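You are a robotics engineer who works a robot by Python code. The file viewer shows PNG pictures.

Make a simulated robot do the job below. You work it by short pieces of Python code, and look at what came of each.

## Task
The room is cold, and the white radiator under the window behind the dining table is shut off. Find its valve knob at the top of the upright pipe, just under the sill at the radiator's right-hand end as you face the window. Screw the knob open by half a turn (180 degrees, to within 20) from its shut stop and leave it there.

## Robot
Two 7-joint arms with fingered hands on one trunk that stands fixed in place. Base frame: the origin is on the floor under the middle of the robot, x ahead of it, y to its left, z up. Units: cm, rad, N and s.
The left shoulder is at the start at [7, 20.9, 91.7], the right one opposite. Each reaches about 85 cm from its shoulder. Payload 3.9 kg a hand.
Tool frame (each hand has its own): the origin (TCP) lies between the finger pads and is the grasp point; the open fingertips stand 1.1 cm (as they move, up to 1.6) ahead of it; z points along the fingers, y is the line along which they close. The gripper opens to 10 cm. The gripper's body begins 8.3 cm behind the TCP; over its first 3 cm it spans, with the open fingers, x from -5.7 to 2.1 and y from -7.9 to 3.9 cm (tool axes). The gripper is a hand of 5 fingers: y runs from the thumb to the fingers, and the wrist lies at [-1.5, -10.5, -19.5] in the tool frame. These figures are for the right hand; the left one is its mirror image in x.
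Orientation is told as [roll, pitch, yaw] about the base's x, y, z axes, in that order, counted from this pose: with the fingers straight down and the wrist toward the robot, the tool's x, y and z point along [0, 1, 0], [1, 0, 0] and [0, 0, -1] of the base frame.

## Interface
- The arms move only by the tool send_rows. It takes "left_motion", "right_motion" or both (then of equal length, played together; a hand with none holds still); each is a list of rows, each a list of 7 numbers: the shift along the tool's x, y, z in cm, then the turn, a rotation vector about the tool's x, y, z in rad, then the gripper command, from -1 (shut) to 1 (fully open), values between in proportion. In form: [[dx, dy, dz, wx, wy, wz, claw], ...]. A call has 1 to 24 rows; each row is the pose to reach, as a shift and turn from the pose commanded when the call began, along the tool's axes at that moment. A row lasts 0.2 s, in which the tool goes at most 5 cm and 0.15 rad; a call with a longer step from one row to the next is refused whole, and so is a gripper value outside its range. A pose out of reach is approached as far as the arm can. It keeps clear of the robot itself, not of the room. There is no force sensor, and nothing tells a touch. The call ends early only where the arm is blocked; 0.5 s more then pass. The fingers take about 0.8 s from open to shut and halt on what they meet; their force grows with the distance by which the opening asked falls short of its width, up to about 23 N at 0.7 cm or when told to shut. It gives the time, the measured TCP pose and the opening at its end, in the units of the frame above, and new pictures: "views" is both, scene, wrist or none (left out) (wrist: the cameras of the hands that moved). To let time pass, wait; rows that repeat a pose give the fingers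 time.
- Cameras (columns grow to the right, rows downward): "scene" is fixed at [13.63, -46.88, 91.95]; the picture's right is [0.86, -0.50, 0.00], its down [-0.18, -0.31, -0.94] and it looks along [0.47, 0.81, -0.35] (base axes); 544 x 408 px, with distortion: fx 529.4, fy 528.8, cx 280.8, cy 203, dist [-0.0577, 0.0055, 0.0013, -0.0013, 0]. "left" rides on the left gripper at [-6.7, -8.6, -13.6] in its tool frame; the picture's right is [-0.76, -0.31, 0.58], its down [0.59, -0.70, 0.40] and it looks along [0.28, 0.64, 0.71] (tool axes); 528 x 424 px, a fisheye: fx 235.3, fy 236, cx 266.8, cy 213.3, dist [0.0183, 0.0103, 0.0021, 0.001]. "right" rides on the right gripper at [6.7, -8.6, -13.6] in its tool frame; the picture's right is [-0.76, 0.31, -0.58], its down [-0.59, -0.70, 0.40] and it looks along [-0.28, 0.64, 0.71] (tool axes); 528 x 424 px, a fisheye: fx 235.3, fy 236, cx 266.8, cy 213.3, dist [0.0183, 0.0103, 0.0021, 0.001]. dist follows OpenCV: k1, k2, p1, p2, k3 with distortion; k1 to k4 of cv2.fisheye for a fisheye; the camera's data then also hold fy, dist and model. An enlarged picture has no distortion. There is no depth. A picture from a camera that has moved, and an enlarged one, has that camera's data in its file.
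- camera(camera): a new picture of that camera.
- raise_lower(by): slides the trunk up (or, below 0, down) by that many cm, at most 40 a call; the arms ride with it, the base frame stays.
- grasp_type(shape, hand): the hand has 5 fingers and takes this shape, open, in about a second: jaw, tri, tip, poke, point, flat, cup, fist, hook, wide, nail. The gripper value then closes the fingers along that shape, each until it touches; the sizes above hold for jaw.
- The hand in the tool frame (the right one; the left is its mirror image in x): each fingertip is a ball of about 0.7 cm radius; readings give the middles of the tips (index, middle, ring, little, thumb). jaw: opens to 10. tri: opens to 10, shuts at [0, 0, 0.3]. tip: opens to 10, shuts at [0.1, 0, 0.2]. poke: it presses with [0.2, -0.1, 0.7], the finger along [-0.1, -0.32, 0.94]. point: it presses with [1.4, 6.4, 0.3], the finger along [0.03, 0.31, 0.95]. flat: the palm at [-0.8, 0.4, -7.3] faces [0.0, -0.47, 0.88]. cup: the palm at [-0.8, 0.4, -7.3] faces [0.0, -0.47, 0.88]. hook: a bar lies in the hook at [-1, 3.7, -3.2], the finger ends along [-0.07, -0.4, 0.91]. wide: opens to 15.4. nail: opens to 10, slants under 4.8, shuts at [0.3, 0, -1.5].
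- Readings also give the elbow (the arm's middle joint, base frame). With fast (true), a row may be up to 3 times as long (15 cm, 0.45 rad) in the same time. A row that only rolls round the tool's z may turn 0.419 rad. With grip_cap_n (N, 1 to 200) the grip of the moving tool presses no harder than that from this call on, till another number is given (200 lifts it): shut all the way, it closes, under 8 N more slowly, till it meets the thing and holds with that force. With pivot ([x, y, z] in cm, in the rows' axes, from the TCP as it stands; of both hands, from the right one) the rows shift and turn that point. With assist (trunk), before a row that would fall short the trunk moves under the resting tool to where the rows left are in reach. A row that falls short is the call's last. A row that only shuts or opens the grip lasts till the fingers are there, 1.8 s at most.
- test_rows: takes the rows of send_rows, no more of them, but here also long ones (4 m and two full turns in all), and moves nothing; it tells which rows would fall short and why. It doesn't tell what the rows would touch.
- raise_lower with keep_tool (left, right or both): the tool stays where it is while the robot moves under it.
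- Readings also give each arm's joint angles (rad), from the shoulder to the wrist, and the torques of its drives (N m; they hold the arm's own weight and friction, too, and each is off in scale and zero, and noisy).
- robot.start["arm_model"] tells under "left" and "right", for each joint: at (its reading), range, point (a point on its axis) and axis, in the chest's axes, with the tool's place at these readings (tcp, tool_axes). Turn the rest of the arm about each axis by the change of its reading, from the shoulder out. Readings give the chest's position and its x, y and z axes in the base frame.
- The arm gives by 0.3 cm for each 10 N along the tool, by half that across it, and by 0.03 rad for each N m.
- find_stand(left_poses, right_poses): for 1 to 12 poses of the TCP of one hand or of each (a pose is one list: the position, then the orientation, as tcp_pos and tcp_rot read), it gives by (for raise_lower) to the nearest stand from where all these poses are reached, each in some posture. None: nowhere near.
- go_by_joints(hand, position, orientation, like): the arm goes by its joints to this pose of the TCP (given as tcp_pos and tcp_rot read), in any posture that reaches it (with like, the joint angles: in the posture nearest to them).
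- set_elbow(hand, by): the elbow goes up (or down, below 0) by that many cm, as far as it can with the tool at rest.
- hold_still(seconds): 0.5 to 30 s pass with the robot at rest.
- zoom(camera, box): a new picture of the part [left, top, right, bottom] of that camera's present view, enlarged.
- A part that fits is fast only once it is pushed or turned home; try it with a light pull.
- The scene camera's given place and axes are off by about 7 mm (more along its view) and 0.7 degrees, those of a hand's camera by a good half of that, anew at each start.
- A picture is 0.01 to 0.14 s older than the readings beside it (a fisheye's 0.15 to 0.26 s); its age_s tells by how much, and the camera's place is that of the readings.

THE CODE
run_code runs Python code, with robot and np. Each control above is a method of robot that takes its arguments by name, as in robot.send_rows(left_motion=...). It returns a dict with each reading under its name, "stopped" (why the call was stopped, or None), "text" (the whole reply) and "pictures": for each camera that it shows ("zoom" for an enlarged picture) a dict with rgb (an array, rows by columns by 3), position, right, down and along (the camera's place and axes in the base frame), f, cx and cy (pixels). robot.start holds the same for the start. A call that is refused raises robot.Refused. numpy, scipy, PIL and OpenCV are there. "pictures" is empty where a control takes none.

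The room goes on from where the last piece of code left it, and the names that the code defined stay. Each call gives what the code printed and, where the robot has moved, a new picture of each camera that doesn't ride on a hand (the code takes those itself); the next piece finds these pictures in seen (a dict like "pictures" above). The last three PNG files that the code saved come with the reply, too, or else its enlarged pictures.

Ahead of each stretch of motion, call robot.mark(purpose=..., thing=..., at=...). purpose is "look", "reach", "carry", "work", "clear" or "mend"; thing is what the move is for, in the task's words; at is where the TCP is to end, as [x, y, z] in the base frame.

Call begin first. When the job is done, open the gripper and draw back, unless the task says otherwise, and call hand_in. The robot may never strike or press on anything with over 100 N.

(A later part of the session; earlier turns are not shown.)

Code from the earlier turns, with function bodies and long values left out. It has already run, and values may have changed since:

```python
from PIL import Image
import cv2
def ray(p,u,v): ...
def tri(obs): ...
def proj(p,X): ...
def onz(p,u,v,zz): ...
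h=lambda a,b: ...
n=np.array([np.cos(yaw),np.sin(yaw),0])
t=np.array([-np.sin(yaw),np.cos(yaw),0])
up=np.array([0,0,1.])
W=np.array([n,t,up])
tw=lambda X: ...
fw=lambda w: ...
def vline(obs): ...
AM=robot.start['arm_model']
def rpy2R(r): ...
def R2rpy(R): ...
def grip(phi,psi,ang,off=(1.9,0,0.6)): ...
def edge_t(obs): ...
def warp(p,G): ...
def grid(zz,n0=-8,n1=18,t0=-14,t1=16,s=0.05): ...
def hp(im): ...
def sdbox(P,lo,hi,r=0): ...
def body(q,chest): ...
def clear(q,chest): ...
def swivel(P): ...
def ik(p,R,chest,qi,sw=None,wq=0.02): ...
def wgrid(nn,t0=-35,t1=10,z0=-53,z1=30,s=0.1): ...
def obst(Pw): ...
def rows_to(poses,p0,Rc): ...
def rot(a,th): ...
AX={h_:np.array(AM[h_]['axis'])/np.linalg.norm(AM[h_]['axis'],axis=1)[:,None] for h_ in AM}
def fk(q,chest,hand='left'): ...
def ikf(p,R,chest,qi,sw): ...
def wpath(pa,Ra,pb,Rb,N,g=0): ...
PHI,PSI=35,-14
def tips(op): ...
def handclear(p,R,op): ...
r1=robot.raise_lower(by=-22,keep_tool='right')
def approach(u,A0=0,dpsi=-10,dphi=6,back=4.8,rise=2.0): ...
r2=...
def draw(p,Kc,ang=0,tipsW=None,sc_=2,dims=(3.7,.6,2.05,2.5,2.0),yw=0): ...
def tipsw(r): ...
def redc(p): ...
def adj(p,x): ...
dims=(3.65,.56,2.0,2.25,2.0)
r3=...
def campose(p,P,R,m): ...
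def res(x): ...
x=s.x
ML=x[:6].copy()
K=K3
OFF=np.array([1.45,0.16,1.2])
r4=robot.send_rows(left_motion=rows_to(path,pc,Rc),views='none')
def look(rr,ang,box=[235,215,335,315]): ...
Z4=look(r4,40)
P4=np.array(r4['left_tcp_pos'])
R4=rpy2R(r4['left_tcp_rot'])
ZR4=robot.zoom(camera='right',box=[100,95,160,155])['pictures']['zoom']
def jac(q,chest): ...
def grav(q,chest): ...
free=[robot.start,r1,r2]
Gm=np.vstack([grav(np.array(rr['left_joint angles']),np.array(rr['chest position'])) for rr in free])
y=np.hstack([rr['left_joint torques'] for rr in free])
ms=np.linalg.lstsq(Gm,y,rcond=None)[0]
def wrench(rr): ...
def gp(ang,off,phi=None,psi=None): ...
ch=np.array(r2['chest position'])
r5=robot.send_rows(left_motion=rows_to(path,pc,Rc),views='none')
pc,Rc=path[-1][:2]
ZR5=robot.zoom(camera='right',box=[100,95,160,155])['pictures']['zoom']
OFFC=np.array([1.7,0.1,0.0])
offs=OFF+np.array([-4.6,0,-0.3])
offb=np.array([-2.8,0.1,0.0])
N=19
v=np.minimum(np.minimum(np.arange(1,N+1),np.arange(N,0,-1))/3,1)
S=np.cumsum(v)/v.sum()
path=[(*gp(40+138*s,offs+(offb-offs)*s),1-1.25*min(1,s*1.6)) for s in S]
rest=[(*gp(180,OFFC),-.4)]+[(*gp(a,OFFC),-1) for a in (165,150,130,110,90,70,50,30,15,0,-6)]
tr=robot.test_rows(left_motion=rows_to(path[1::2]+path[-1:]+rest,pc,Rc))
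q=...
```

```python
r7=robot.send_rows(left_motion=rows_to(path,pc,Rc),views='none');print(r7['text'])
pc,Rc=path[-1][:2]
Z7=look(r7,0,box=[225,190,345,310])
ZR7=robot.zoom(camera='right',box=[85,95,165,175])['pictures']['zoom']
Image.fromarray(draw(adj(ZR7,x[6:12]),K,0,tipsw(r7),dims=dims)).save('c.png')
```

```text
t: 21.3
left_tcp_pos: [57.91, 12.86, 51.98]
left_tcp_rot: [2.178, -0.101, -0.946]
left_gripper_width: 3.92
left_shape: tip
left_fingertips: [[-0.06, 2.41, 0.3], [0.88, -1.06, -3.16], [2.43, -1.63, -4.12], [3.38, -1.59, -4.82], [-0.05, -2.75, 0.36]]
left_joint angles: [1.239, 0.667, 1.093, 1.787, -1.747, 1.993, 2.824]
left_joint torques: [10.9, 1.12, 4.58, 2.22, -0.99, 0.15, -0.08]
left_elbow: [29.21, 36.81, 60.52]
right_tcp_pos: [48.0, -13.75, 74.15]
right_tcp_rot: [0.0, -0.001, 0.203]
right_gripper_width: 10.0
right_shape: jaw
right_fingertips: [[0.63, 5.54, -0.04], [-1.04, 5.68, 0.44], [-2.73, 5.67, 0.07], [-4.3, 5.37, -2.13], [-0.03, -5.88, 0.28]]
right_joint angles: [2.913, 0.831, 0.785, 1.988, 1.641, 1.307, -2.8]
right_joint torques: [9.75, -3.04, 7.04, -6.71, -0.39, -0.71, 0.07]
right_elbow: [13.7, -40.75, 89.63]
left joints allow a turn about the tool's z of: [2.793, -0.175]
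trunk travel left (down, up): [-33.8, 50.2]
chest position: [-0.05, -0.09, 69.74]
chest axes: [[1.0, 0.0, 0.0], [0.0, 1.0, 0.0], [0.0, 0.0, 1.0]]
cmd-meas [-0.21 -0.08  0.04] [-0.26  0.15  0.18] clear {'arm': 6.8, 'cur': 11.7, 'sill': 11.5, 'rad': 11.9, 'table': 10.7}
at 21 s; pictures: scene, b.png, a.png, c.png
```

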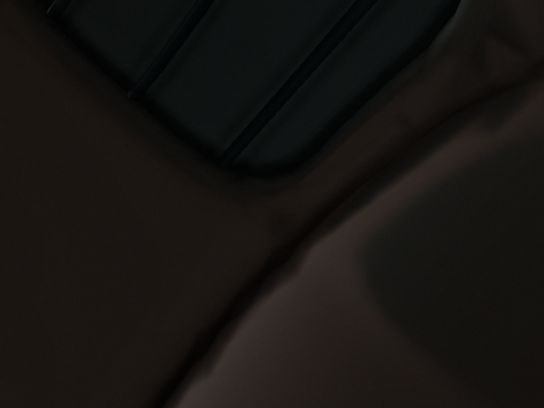

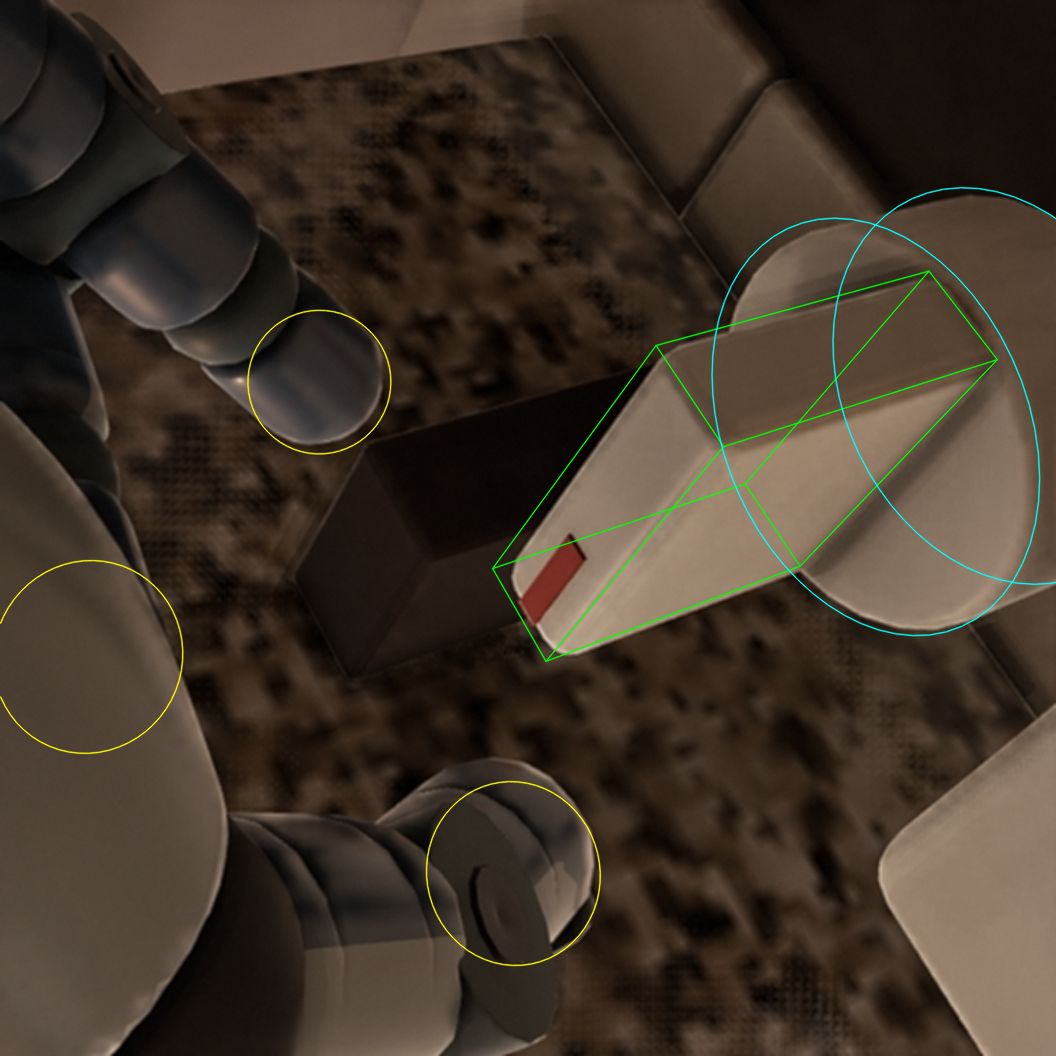

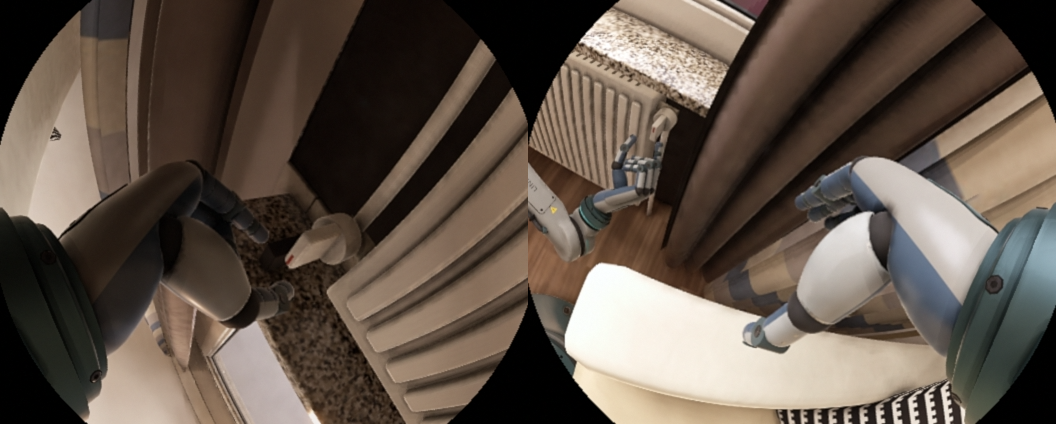

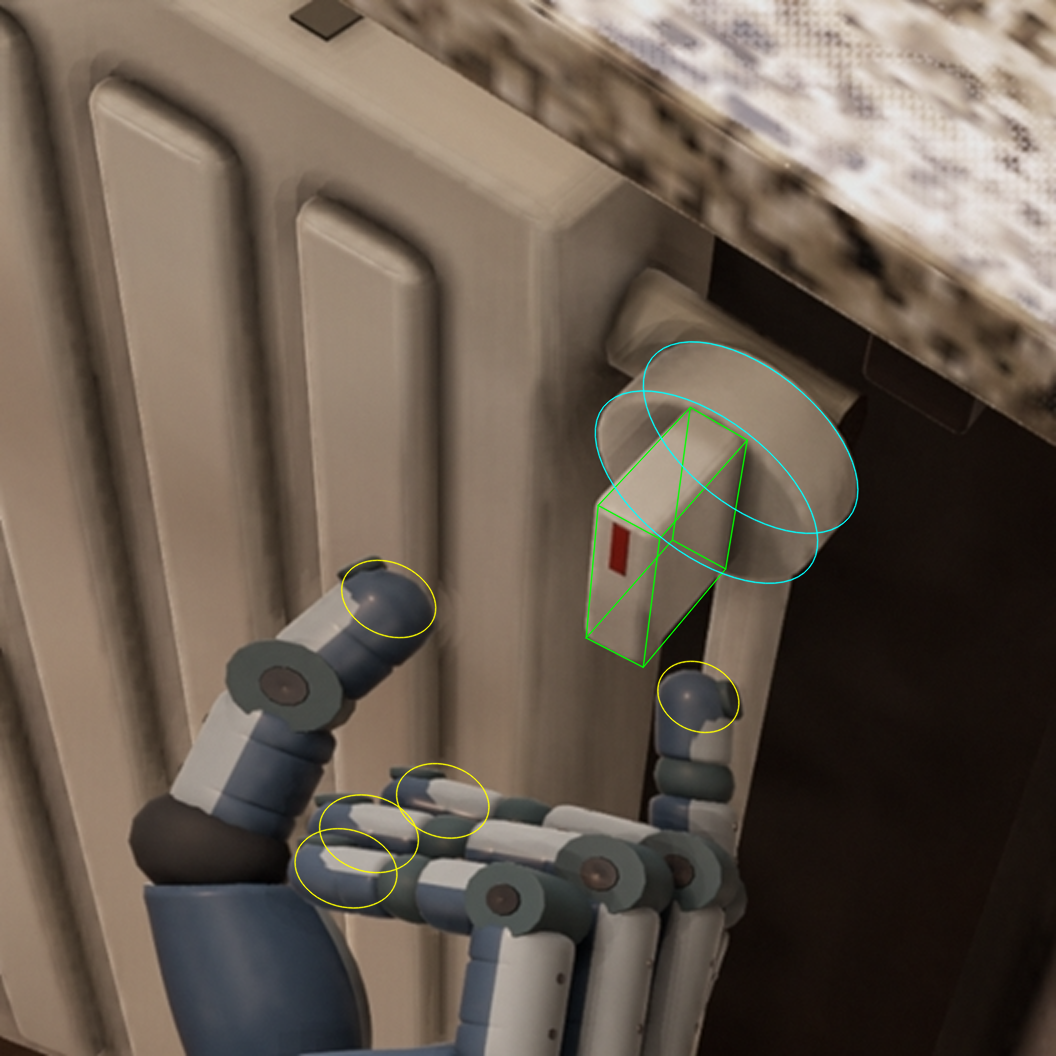

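```python
OFFC=np.array([1.6,0.12,0.1])
Pm=np.array(r7['left_tcp_pos']);pc=(pc+Pm)/2
path=[(*gp(178+2*u,offb+(OFFC-offb)*u),g) for u,g in ((.12,-.28),(.38,-.33),(.68,-.38),(.92,-.4),(1,-.4))]+[(*gp(180,OFFC),-1)]
tr=robot.test_rows(left_motion=rows_to(path,pc,Rc));print(tr['text'].split('\n')[0])
if 'every row is in reach' in tr['text']:
    robot.mark(purpose='reach',thing='radiator valve knob',at=[float(v) for v in path[-1][0]])
    r8=robot.send_rows(left_motion=rows_to(path,pc,Rc),views='none');print({k:v for k,v in r8.items() if k.startswith('left') or k=='stopped'})
    pc,Rc=path[-1][:2];print(tw(tipsw(r8)))
    Z8=robot.zoom(camera='left',box=[235,215,335,315])['pictures']['zoom']
    Image.fromarray(draw(campose(Z8,np.array(r8['left_tcp_pos']),rpy2R(r8['left_tcp_rot']),ML),K,0,tipsw(r8),dims=dims)).save('c.png')
    if r8['stopped'] is None and 0.6<r8['left_gripper_width']<1.6:
        path=[(*gp(a,OFFC),-1) for a in (177.5,172.5,166,159.5,155)]
        robot.mark(purpose='work',thing='radiator valve knob',at=[float(v) for v in gp(0,OFFC)[0]])
        r9=robot.send_rows(left_motion=rows_to(path,pc,Rc),views='none');print({k:v for k,v in r9.items() if k.startswith('left') or k=='stopped'})
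        pc,Rc=path[-1][:2]
        Z9=look(r9,-25);wrench(r9)
```

```text
every row is in reach
{'stopped': None, 'left_tcp_pos': [61.75, 14.64, 51.75], 'left_tcp_rot': [2.173, -0.138, -0.945], 'left_gripper_width': 0.87, 'left_shape': 'tip', 'left_fingertips': [[-0.04, 1.11, 0.23], [0.82, -1.51, -4.11], [2.29, -1.86, -4.89], [3.2, -1.75, -5.73], [-0.01, -1.05, 0.15]], 'left_joint angles': [1.276, 0.632, 1.073, 1.648, -1.681, 1.946, 2.979], 'left_joint torques': [12.67, -0.59, 4.94, 1.52, -0.93, -0.26, 0.0], 'left_elbow': [30.21, 35.86, 61.11], "left joints allow a turn about the tool's z of": [2.967, 0.0]}
[[ 2.07 -1.02 -0.03]
 [-2.38  0.49 -2.12]
 [-3.92  0.65 -1.41]
 [-5.09  0.34 -1.12]
 [ 1.56  1.06 -0.34]]
{'stopped': None, 'left_tcp_pos': [61.64, 14.56, 51.91], 'left_tcp_rot': [2.26, 0.282, -0.929], 'left_gripper_width': 0.95, 'left_shape': 'tip', 'left_fingertips': [[-0.04, 1.11, 0.23], [0.9, -1.57, -4.78], [2.27, -1.99, -5.58], [3.18, -1.81, -6.33], [-0.22, -1.0, 0.14]], 'left_joint angles': [1.422, 0.777, 0.97, 1.833, -1.44, 1.592, 2.81], 'left_joint torques': [12.6, -2.34, 5.37, 2.08, -1.36, -0.67, -0.08], 'left_elbow': [28.44, 39.11, 64.61], "left joints allow a turn about the tool's z of": [2.793, -0.175]}
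cmd-meas [ 0.09 -0.05 -0.03] [ 0.3   0.3  -0.28] clear {'arm': 12.0, 'cur': 11.3, 'sill': 11.0, 'rad': 7.8, 'table': 7.9}
extra [ 1.16 -2.69 -0.99  1.28 -0.4  -0.89  0.14] force on knob [-0.96 -2.31 -0.03] torque [ 0.25  0.31 -0.53] sd [2.2  2.24 2.42 0.22 0.68 0.5 ]
at 26 s; pictures: scene, c.png, b.png, a.png
```

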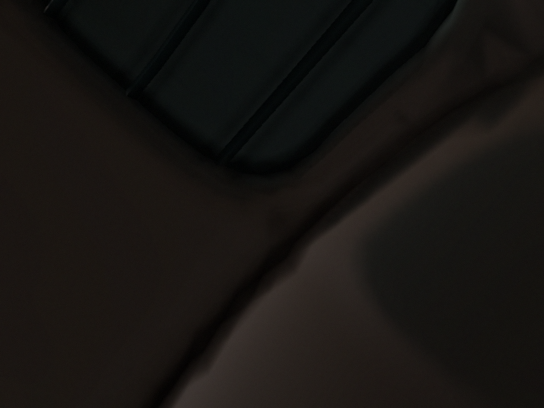

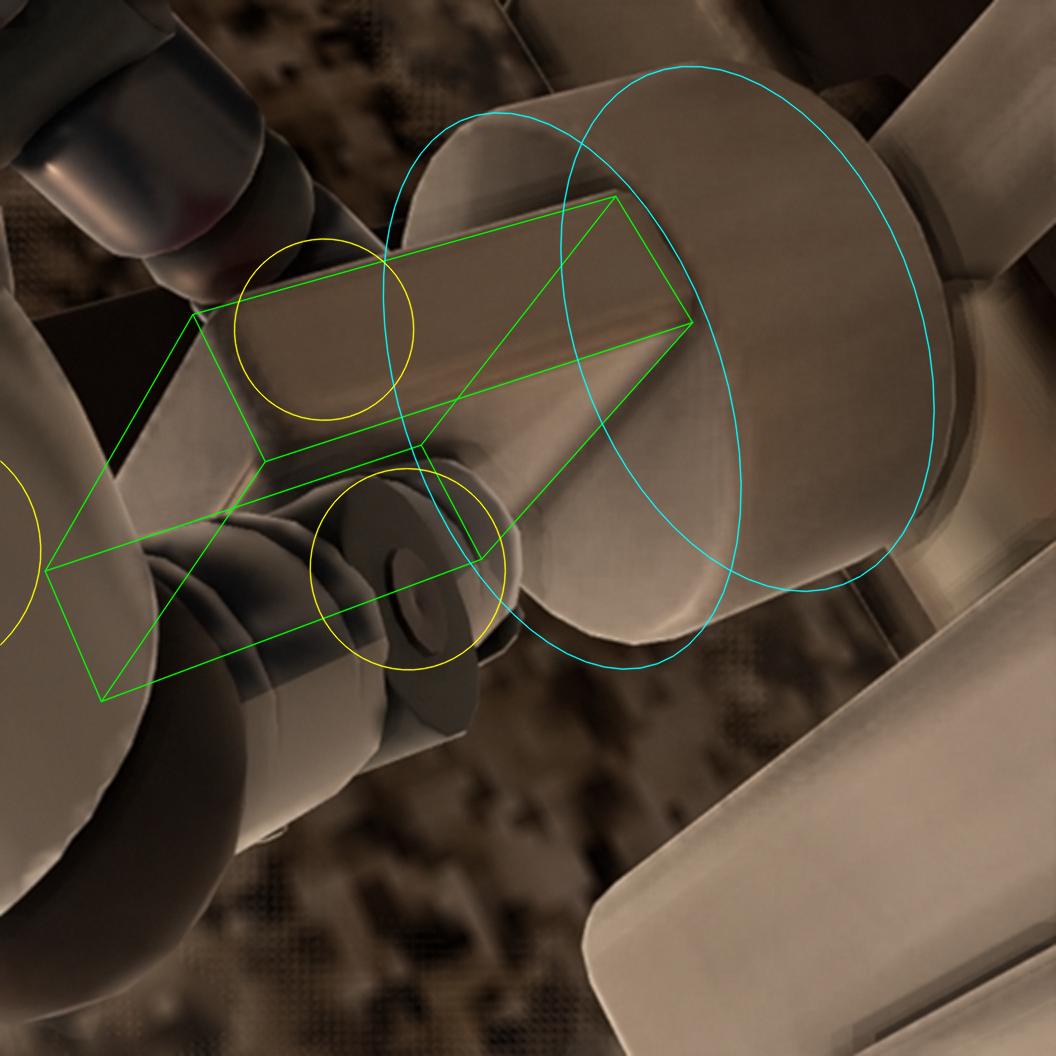

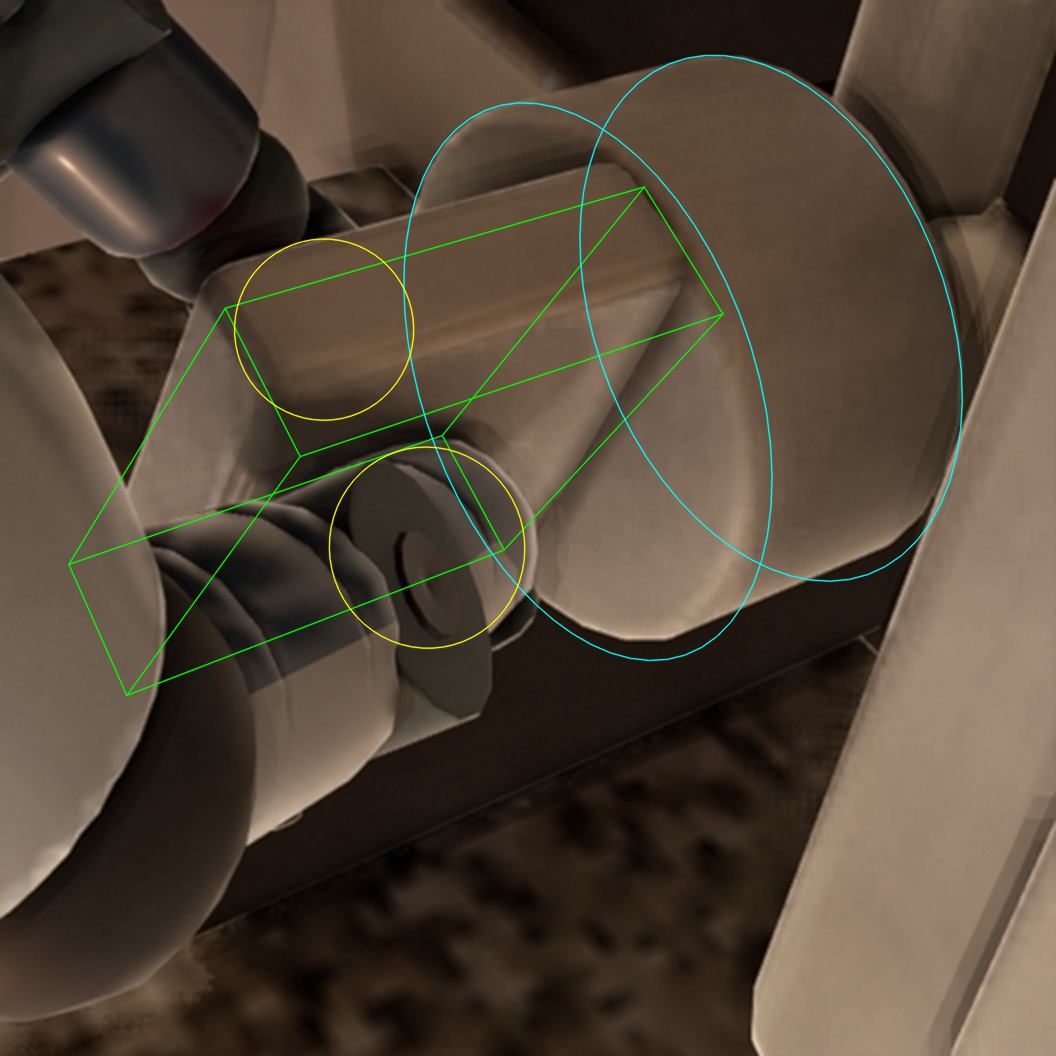

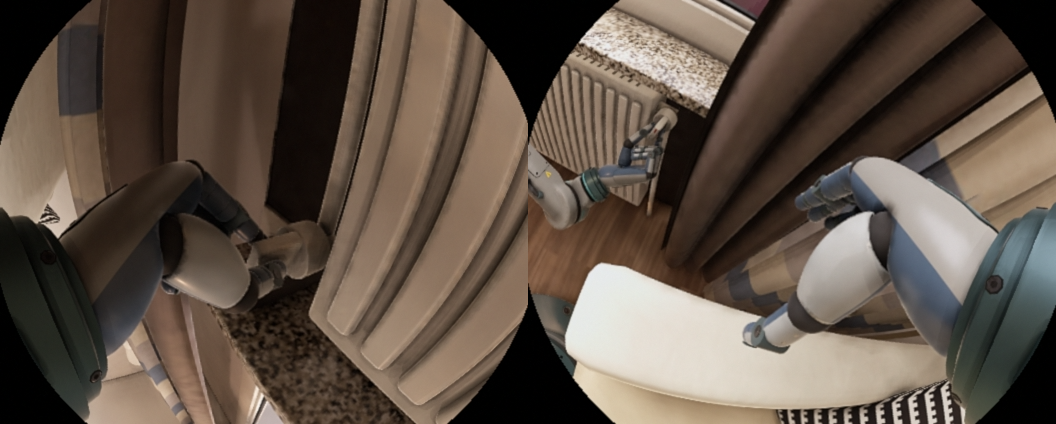

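```python
CRf=x[6:12].copy()
def redang(p):
    o,d=ray(p,*redc(p));X=o+d*((K-0.05*n-o)@n)/(d@n);w=tw(X)
    return w,np.degrees(np.arctan2(-w[1],w[2]))
def reddir(p):
    im=p['rgb'].astype(float);m=(im[...,0]>2.0*im[...,1])&(im[...,0]>70)
    nl,lab,st,ce=cv2.connectedComponentsWithStats(m.astype(np.uint8));i=1+np.argmax(st[1:,4]);vv,uu=np.nonzero(lab==i);Q=[]
    for u,v in zip(uu,vv):
        o,d=ray(p,u,v);Q.append(tw(o+d*((K-0.05*n-o)@n)/(d@n))[1:])
    Q=np.array(Q);e=np.linalg.eigh(np.cov(Q.T))[1][:,1];e*=np.sign(e@Q.mean(0));return np.degrees(np.arctan2(-e[0],e[1])),len(Q)
print('ref',redang(adj(ZR5,CRf)),reddir(adj(ZR5,CRf)))
ZR9=robot.zoom(camera='right',box=[110,100,160,150])['pictures']['zoom']
print('now',redang(adj(ZR9,CRf)),reddir(adj(ZR9,CRf)))
Image.fromarray(draw(adj(ZR9,CRf),K,-15,None,dims=dims)).save('a.png')
Image.fromarray(draw(campose(Z9,np.array(r9['left_tcp_pos']),rpy2R(r9['left_tcp_rot']),ML),K,-15,None,dims=dims)).save('b.png')
print(tw(tipsw(r9)))
tr=robot.test_rows(left_motion=rows_to([(*gp(a,OFFC),-1) for a in range(147,-9,-7)],pc,Rc));print(tr['text'].split('\n')[0])
q=np.array(r3['left_joint angles'])
for a in (10,5,0,-4,-8):
    q,e=ikf(*gp(a,OFFC),ch,q,50);print(a,q,clear(q,ch),tw(gp(a,OFFC)[0]+gp(a,OFFC)[1]@[-6.7,-8.6,-13.6]))
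```

```text
ref (array([-0.05,  0.1 ,  1.17]), np.float64(-4.6363455582725335)) (np.float64(-0.3529727737397738), 343)
now (array([-0.05, -0.23,  1.11]), np.float64(11.772496056833964)) (np.float64(14.844542917745317), 535)
[[ 1.94 -1.05 -0.31]
 [-3.11  1.18 -1.93]
 [-4.62  1.11 -1.29]
 [-5.7   0.64 -1.12]
 [ 1.54  0.99  0.08]]
every row is in reach
10 [2.09 0.36 0.83 1.82 0.57 1.8  0.05] {'arm': 4.1, 'cur': 4.3, 'sill': 4.7, 'rad': 10.1, 'table': 19.2} [-7.07 -2.37 14.99]
5 [ 2.07  0.33  0.84  1.78  0.54  1.88 -0.06] {'arm': 3.7, 'cur': 3.1, 'sill': 4.6, 'rad': 10.3, 'table': 20.1} [-7.07 -3.66 14.73]
0 [ 2.04  0.3   0.85  1.75  0.5   1.96 -0.17] {'arm': 3.4, 'cur': 2.1, 'sill': 4.4, 'rad': 10.5, 'table': 20.9} [-7.07 -4.93 14.35]
-4 [ 2.02  0.27  0.86  1.72  0.47  2.03 -0.25] {'arm': 3.2, 'cur': 1.5, 'sill': 4.3, 'rad': 10.6, 'table': 21.6} [-7.07 -5.92 13.97]
-8 [ 2.01  0.25  0.86  1.69  0.43  2.1  -0.34] {'arm': 3.1, 'cur': 0.9, 'sill': 4.2, 'rad': 10.8, 'table': 22.3} [-7.07 -6.88 13.52]
at 26 s; pictures: scene, a.png, b.png
```

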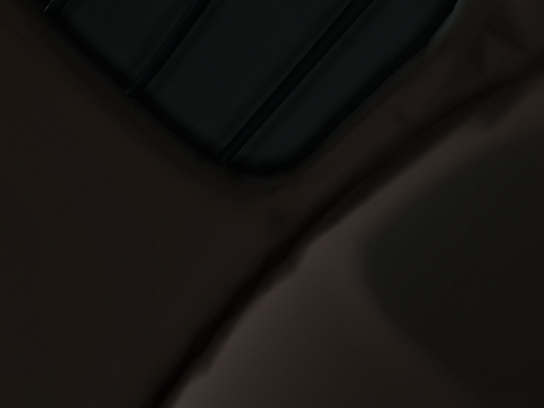

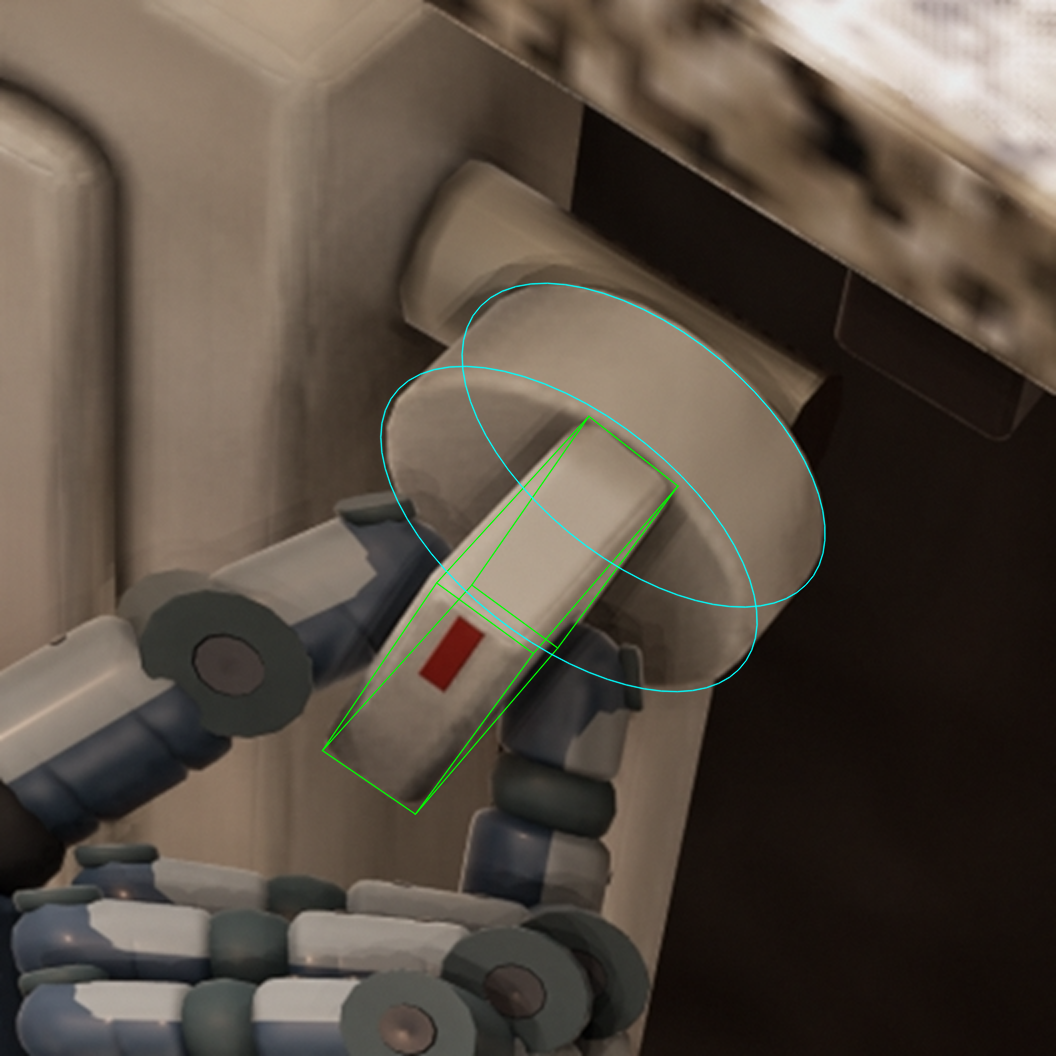

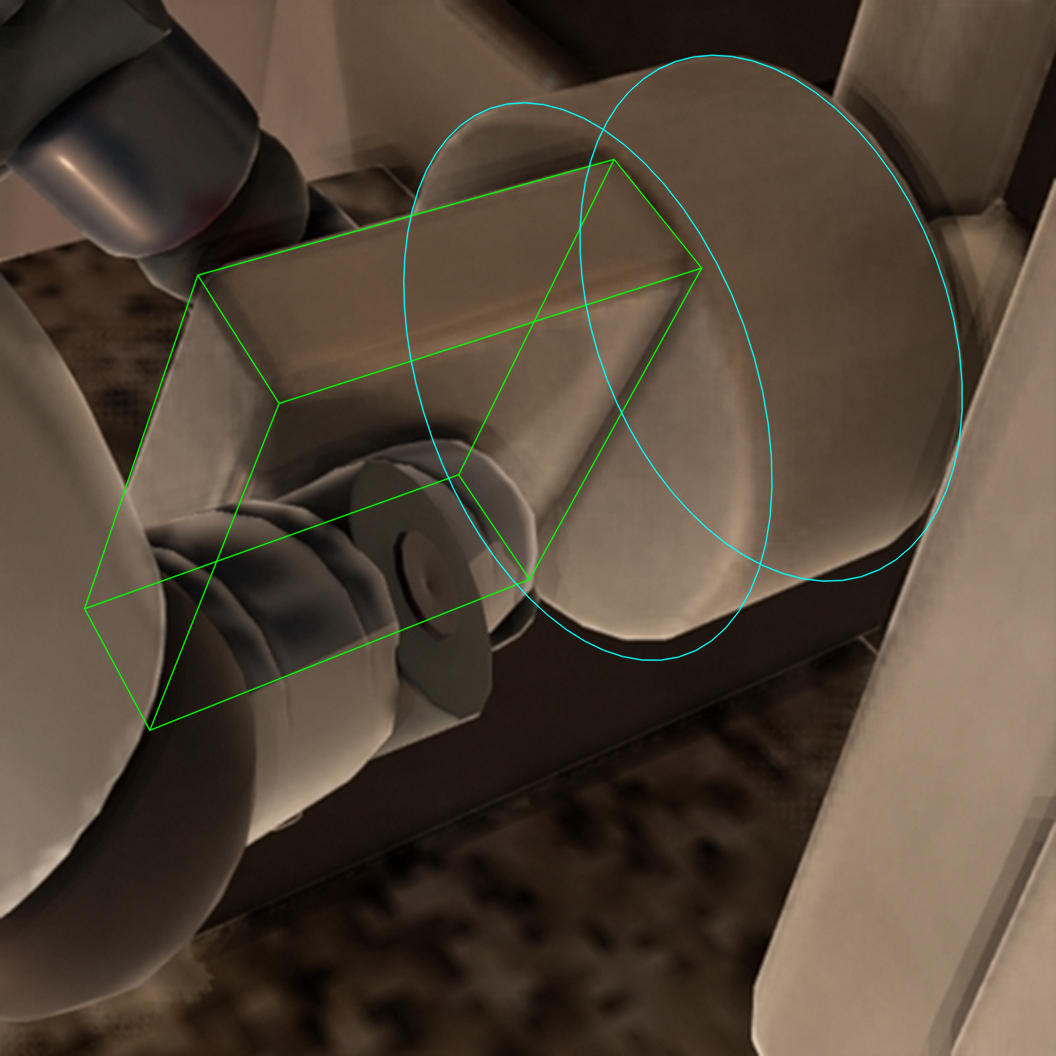

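```python
N=23
v=np.minimum(np.minimum(np.arange(1,N+1)/3,np.arange(N,0,-1)/4),1);S=np.cumsum(v)/v.sum()
path=[(*gp(155-160*s,OFFC),-1) for s in S]
rows=rows_to(path,pc,Rc);print(np.linalg.norm(np.diff(np.array([[0]*7]+rows)[:,3:6],axis=0),axis=1).max())
robot.mark(purpose='work',thing='radiator valve knob',at=[float(v) for v in path[-1][0]])
r10=robot.send_rows(left_motion=rows,views='none');print({k:v for k,v in r10.items() if k.startswith('left') or k in('stopped','chest position')})
pc,Rc=path[-1][:2]
Z10=look(r10,-175);wrench(r10);print(tw(tipsw(r10)))
ZR10=robot.zoom(camera='right',box=[90,80,200,230])['pictures']['zoom'];Image.fromarray(ZR10['rgb']).save('c.png')
```

```text
0.1362208196678509
{'stopped': None, 'left_tcp_pos': [61.64, 14.55, 52.14], 'left_tcp_rot': [-0.957, 0.056, 1.794], 'left_gripper_width': 0.81, 'left_shape': 'tip', 'left_fingertips': [[-0.21, 1.03, 0.37], [0.84, -1.56, -4.89], [2.27, -1.99, -5.58], [3.18, -1.81, -6.33], [-0.16, -1.03, 0.22]], 'left_joint angles': [2.349, -0.148, 0.449, 1.716, 1.196, 1.447, 0.075], 'left_joint torques': [11.63, 4.58, -1.11, -3.34, 0.05, 1.06, -0.13], 'left_elbow': [29.01, 15.52, 87.2], "left joints allow a turn about the tool's z of": [0.349, -3.142], 'chest position': [-0.06, -0.11, 69.11]}
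cmd-meas [ 0.09  0.14 -0.  ] [ 0.13 -0.    0.26] clear {'arm': 3.0, 'cur': 1.5, 'sill': 4.4, 'rad': 10.9, 'table': 31.2}
extra [-0.62  2.   -1.89  1.13  0.84  0.59 -0.34] force on knob [0.74 5.57 1.3 ] torque [-0.11  1.01 -0.2 ] sd [2.65 1.9  2.11 0.48 0.28 0.59]
[[ 2.13  0.89  0.01]
 [-3.17 -0.53  2.33]
 [-4.63 -0.71  1.58]
 [-5.71 -0.32  1.26]
 [ 1.57 -1.09  0.18]]
at 31 s; pictures: scene, b.png, a.png, c.png
```

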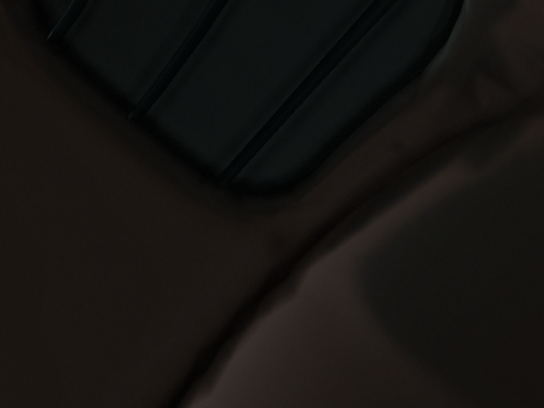

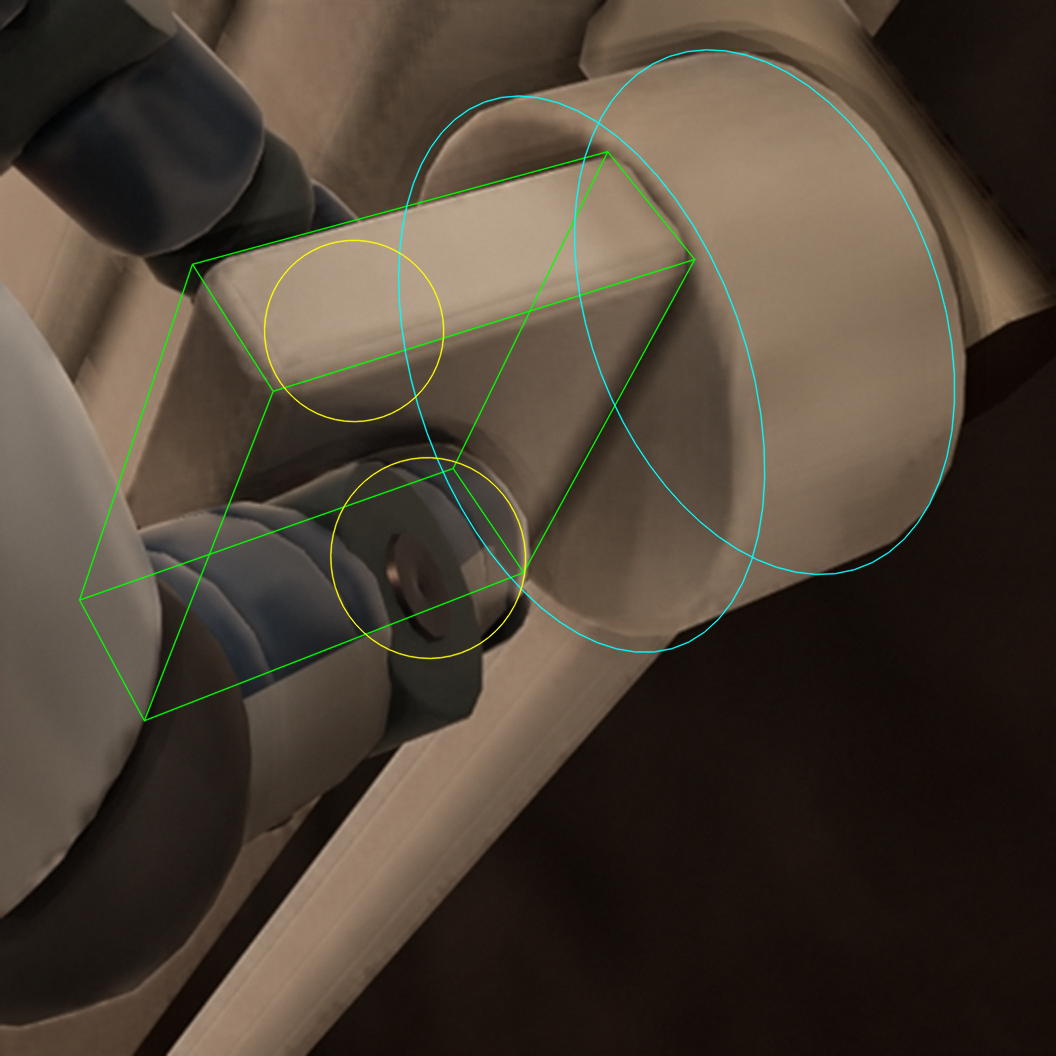

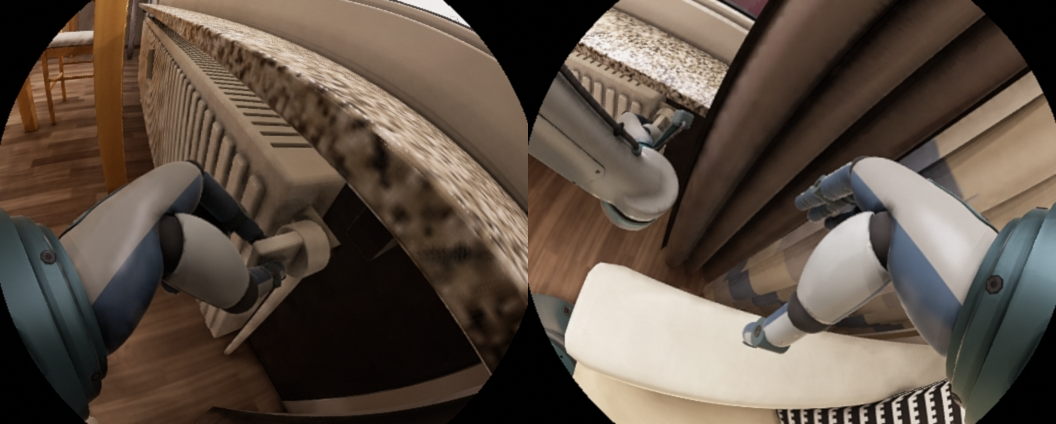

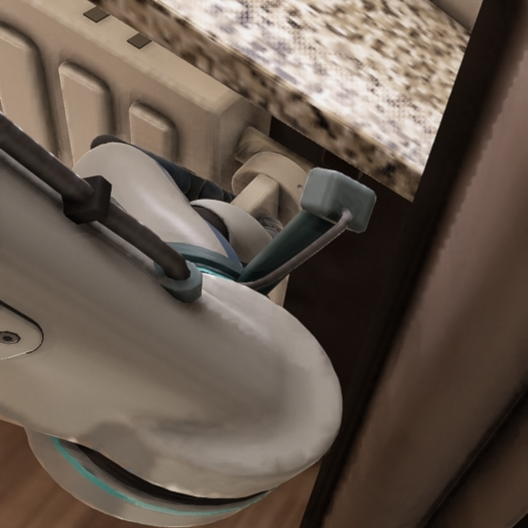

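```python
def away(u,w=0):
    p,_=gp(-5,OFFC);_,R=gp(-5+7*u+4*w,OFFC,PHI+8*u+3*w,PSI-14*u-6*w)
    return p+u*(-5.3*n+2.4*up)+w*(-4.5*n+9*t+1.0*up),R
path=[(pc,Rc,-0.3)]+[(*away(u,w),g) for u,w,g in [(.1,0,-.3),(.3,0,-.27),(.55,0,-.22),(.8,0,-.15),(1,.05,0),(1,.25,.25),(1,.5,.5),(1,.75,.75),(1,.93,1),(1,1,1)]]
q=np.array(r10['left_joint angles']);ch=np.array(r10['chest position']);sw=swivel(fk(q,ch)[2]);ok=True
for p,R,g in path:
    q,e=ikf(p,R,ch,q,sw);c1,c2=clear(q,ch),handclear(p,R,(g+1)*5);print(tw(p),round(q[3],2),c1,c2);ok&=c1['arm']>2.5 and c1['cur']>1.2 and c2['bar']>0.3
rows=rows_to(path,pc,Rc);tr=robot.test_rows(left_motion=rows);print(tr['text'].split('\n')[0],ok)
if ok and 'every row is in reach' in tr['text']:
    robot.mark(purpose='clear',thing='radiator valve knob',at=[float(v) for v in path[-1][0]])
    r11=robot.send_rows(left_motion=rows,views='none');print({k:v for k,v in r11.items() if k.startswith('left') or k=='stopped'})
    pc,Rc=path[-1][:2]
    A=robot.camera(camera='left')['pictures']['left'];B=robot.camera(camera='right')['pictures']['right']
    Image.fromarray(np.hstack([A['rgb'],B['rgb']])).save('a.png')
    ZR11=robot.zoom(camera='right',box=[110,100,160,150])['pictures']['zoom']
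    Image.fromarray(draw(adj(ZR11,CRf),K,-175,None,dims=dims)).save('b.png')
    u,v=proj(A,K+1.5*n)[0]
    Z11=robot.zoom(camera='left',box=[int(u-40),int(v-40),int(u+40),int(v+40)])['pictures']['zoom'];Image.fromarray(Z11['rgb']).save('c.png')
    for p in (adj(ZR11,CRf),campose(Z11,np.array(r11['left_tcp_pos']),rpy2R(r11['left_tcp_rot']),ML)):
        try: print(redang(p),reddir(p))
        except Exception as ex: print(ex)
```

```text
[1.6  0.11 0.11] 1.72 {'arm': 3.2, 'cur': 1.4, 'sill': 4.3, 'rad': 10.7, 'table': 31.1} {'sill': 4.2, 'rad': -0.1, 'bar': 1.0, 'disc': 0.1}
[1.07 0.11 0.35] 1.76 {'arm': 3.0, 'cur': 2.0, 'sill': 4.8, 'rad': 11.0, 'table': 30.8} {'sill': 4.2, 'rad': 0.0, 'bar': 1.0, 'disc': 0.6}
[0.01 0.11 0.83] 1.83 {'arm': 3.0, 'cur': 3.3, 'sill': 6.0, 'rad': 11.7, 'table': 30.1} {'sill': 4.2, 'rad': 0.5, 'bar': 1.0, 'disc': 1.6}
[-1.31  0.11  1.43] 1.92 {'arm': 3.6, 'cur': 5.0, 'sill': 7.4, 'rad': 12.7, 'table': 29.2} {'sill': 4.4, 'rad': 1.6, 'bar': 1.0, 'disc': 2.8}
[-2.64  0.11  2.03] 2.01 {'arm': 4.7, 'cur': 6.7, 'sill': 8.7, 'rad': 13.7, 'table': 28.2} {'sill': 4.8, 'rad': 2.7, 'bar': 1.3, 'disc': 3.9}
[-3.93  0.56  2.56] 2.09 {'arm': 6.1, 'cur': 8.7, 'sill': 9.9, 'rad': 14.7, 'table': 27.2} {'sill': 5.3, 'rad': 3.7, 'bar': 2.5, 'disc': 5.1}
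[-4.82  2.36  2.76] 2.18 {'arm': 7.7, 'cur': 11.0, 'sill': 10.7, 'rad': 15.5, 'table': 26.1} {'sill': 6.0, 'rad': 4.4, 'bar': 4.7, 'disc': 6.3}
[-5.95  4.61  3.01] 2.29 {'arm': 10.1, 'cur': 14.0, 'sill': 11.6, 'rad': 16.6, 'table': 24.9} {'sill': 6.8, 'rad': 5.4, 'bar': 6.9, 'disc': 8.5}
[-7.07  6.86  3.26] 2.39 {'arm': 12.7, 'cur': 17.0, 'sill': 12.6, 'rad': 17.6, 'table': 23.6} {'sill': 7.6, 'rad': 6.3, 'bar': 8.8, 'disc': 11.0}
[-7.88  8.48  3.44] 2.46 {'arm': 14.5, 'cur': 19.2, 'sill': 13.2, 'rad': 18.3, 'table': 22.7} {'sill': 8.2, 'rad': 7.0, 'bar': 10.5, 'disc': 13.1}
[-8.2   9.11  3.51] 2.48 {'arm': 15.2, 'cur': 20.1, 'sill': 13.5, 'rad': 18.6, 'table': 22.4} {'sill': 8.5, 'rad': 7.3, 'bar': 11.0, 'disc': 13.7}
every row is in reach True
{'stopped': None, 'left_tcp_pos': [49.2, 18.68, 55.41], 'left_tcp_rot': [-0.909, 0.505, 1.537], 'left_gripper_width': 10.01, 'left_shape': 'tip', 'left_fingertips': [[0.01, 5.59, -0.12], [0.96, -1.21, -3.31], [2.42, -1.68, -4.09], [3.32, -1.61, -4.85], [0.07, -5.81, 0.36]], 'left_joint angles': [2.857, 0.522, 0.347, 2.478, 0.918, 1.065, 0.33], 'left_joint torques': [6.46, -2.29, 2.45, -3.2, -0.68, 0.13, -0.07], 'left_elbow': [16.94, 34.59, 92.69], "left joints allow a turn about the tool's z of": [0.0, -4.189]}
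(array([-0.05,  0.04, -1.3 ]), np.float64(-178.3247158366474)) (np.float64(179.13249867460436), 485)
(array([-0.05, -0.03, -1.14]), np.float64(178.69856937794938)) (np.float64(178.80436100527373), 554)
at 39 s; pictures: scene, a.png, b.png, c.png
```

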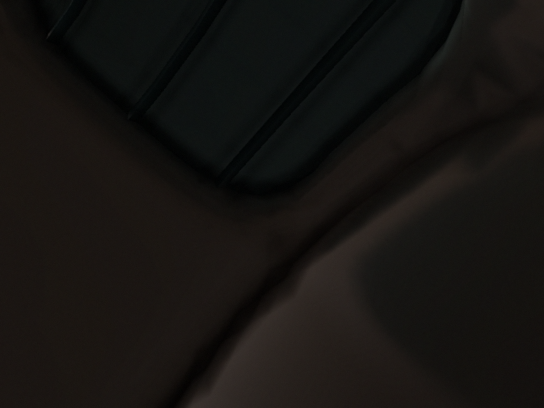

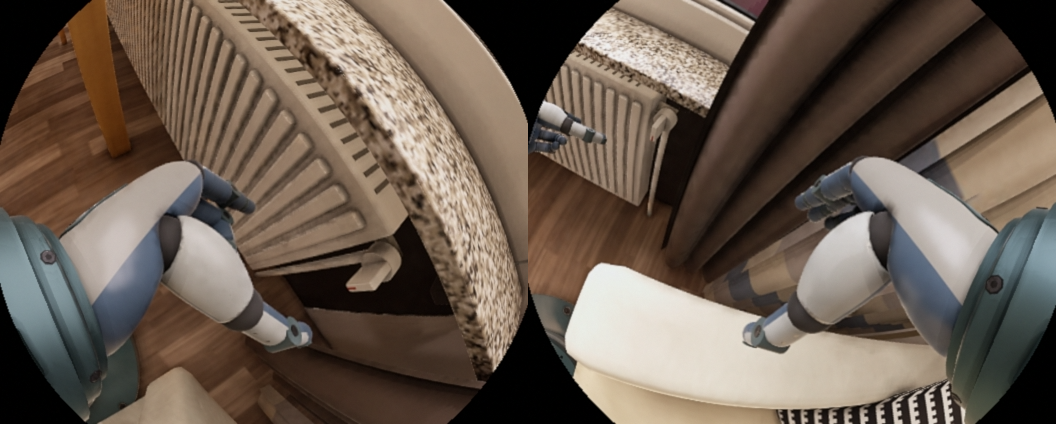

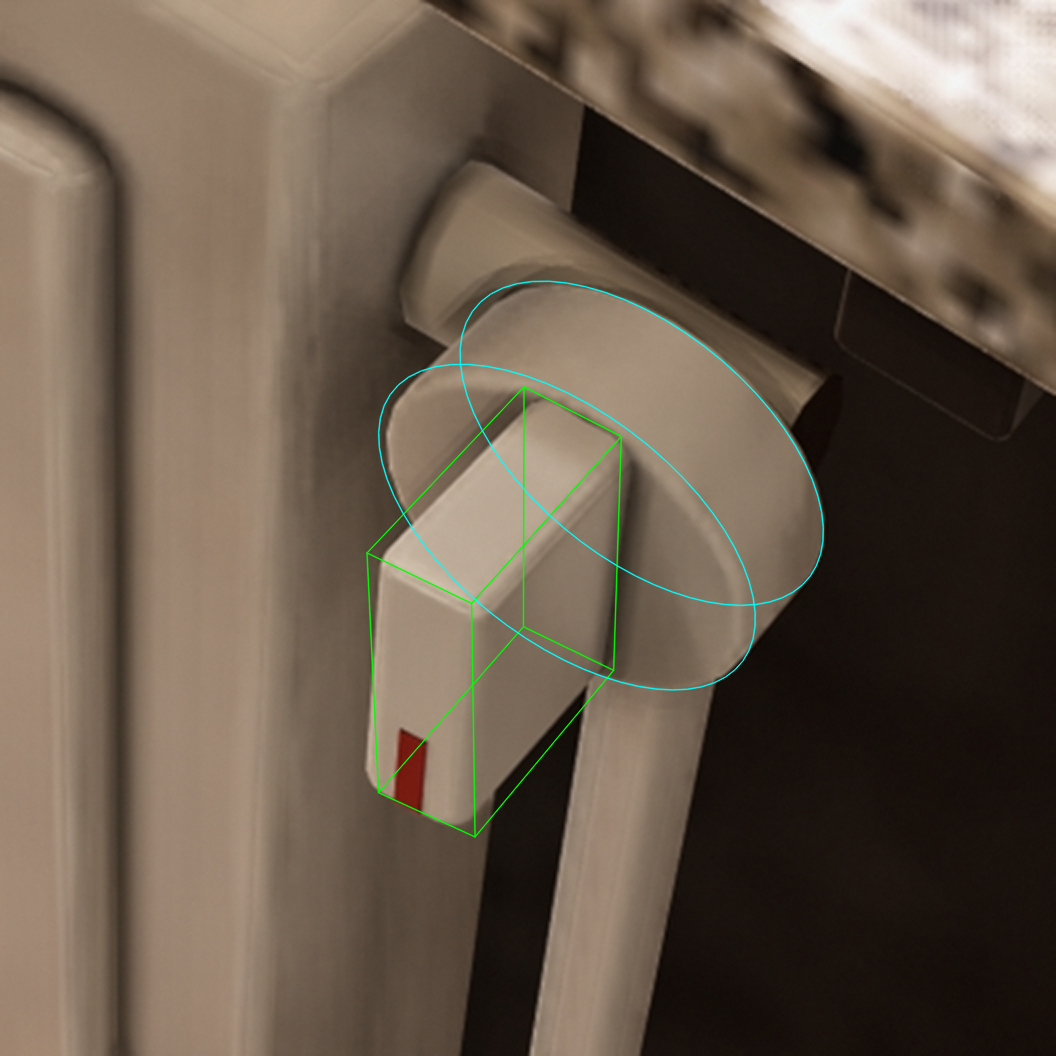

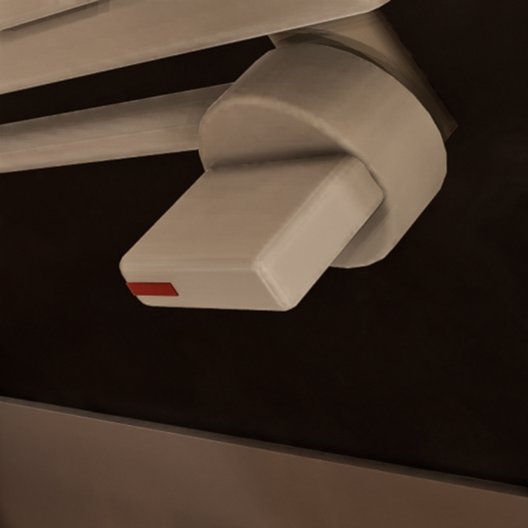

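Request:
hand_in()

```text
Handed in.
```

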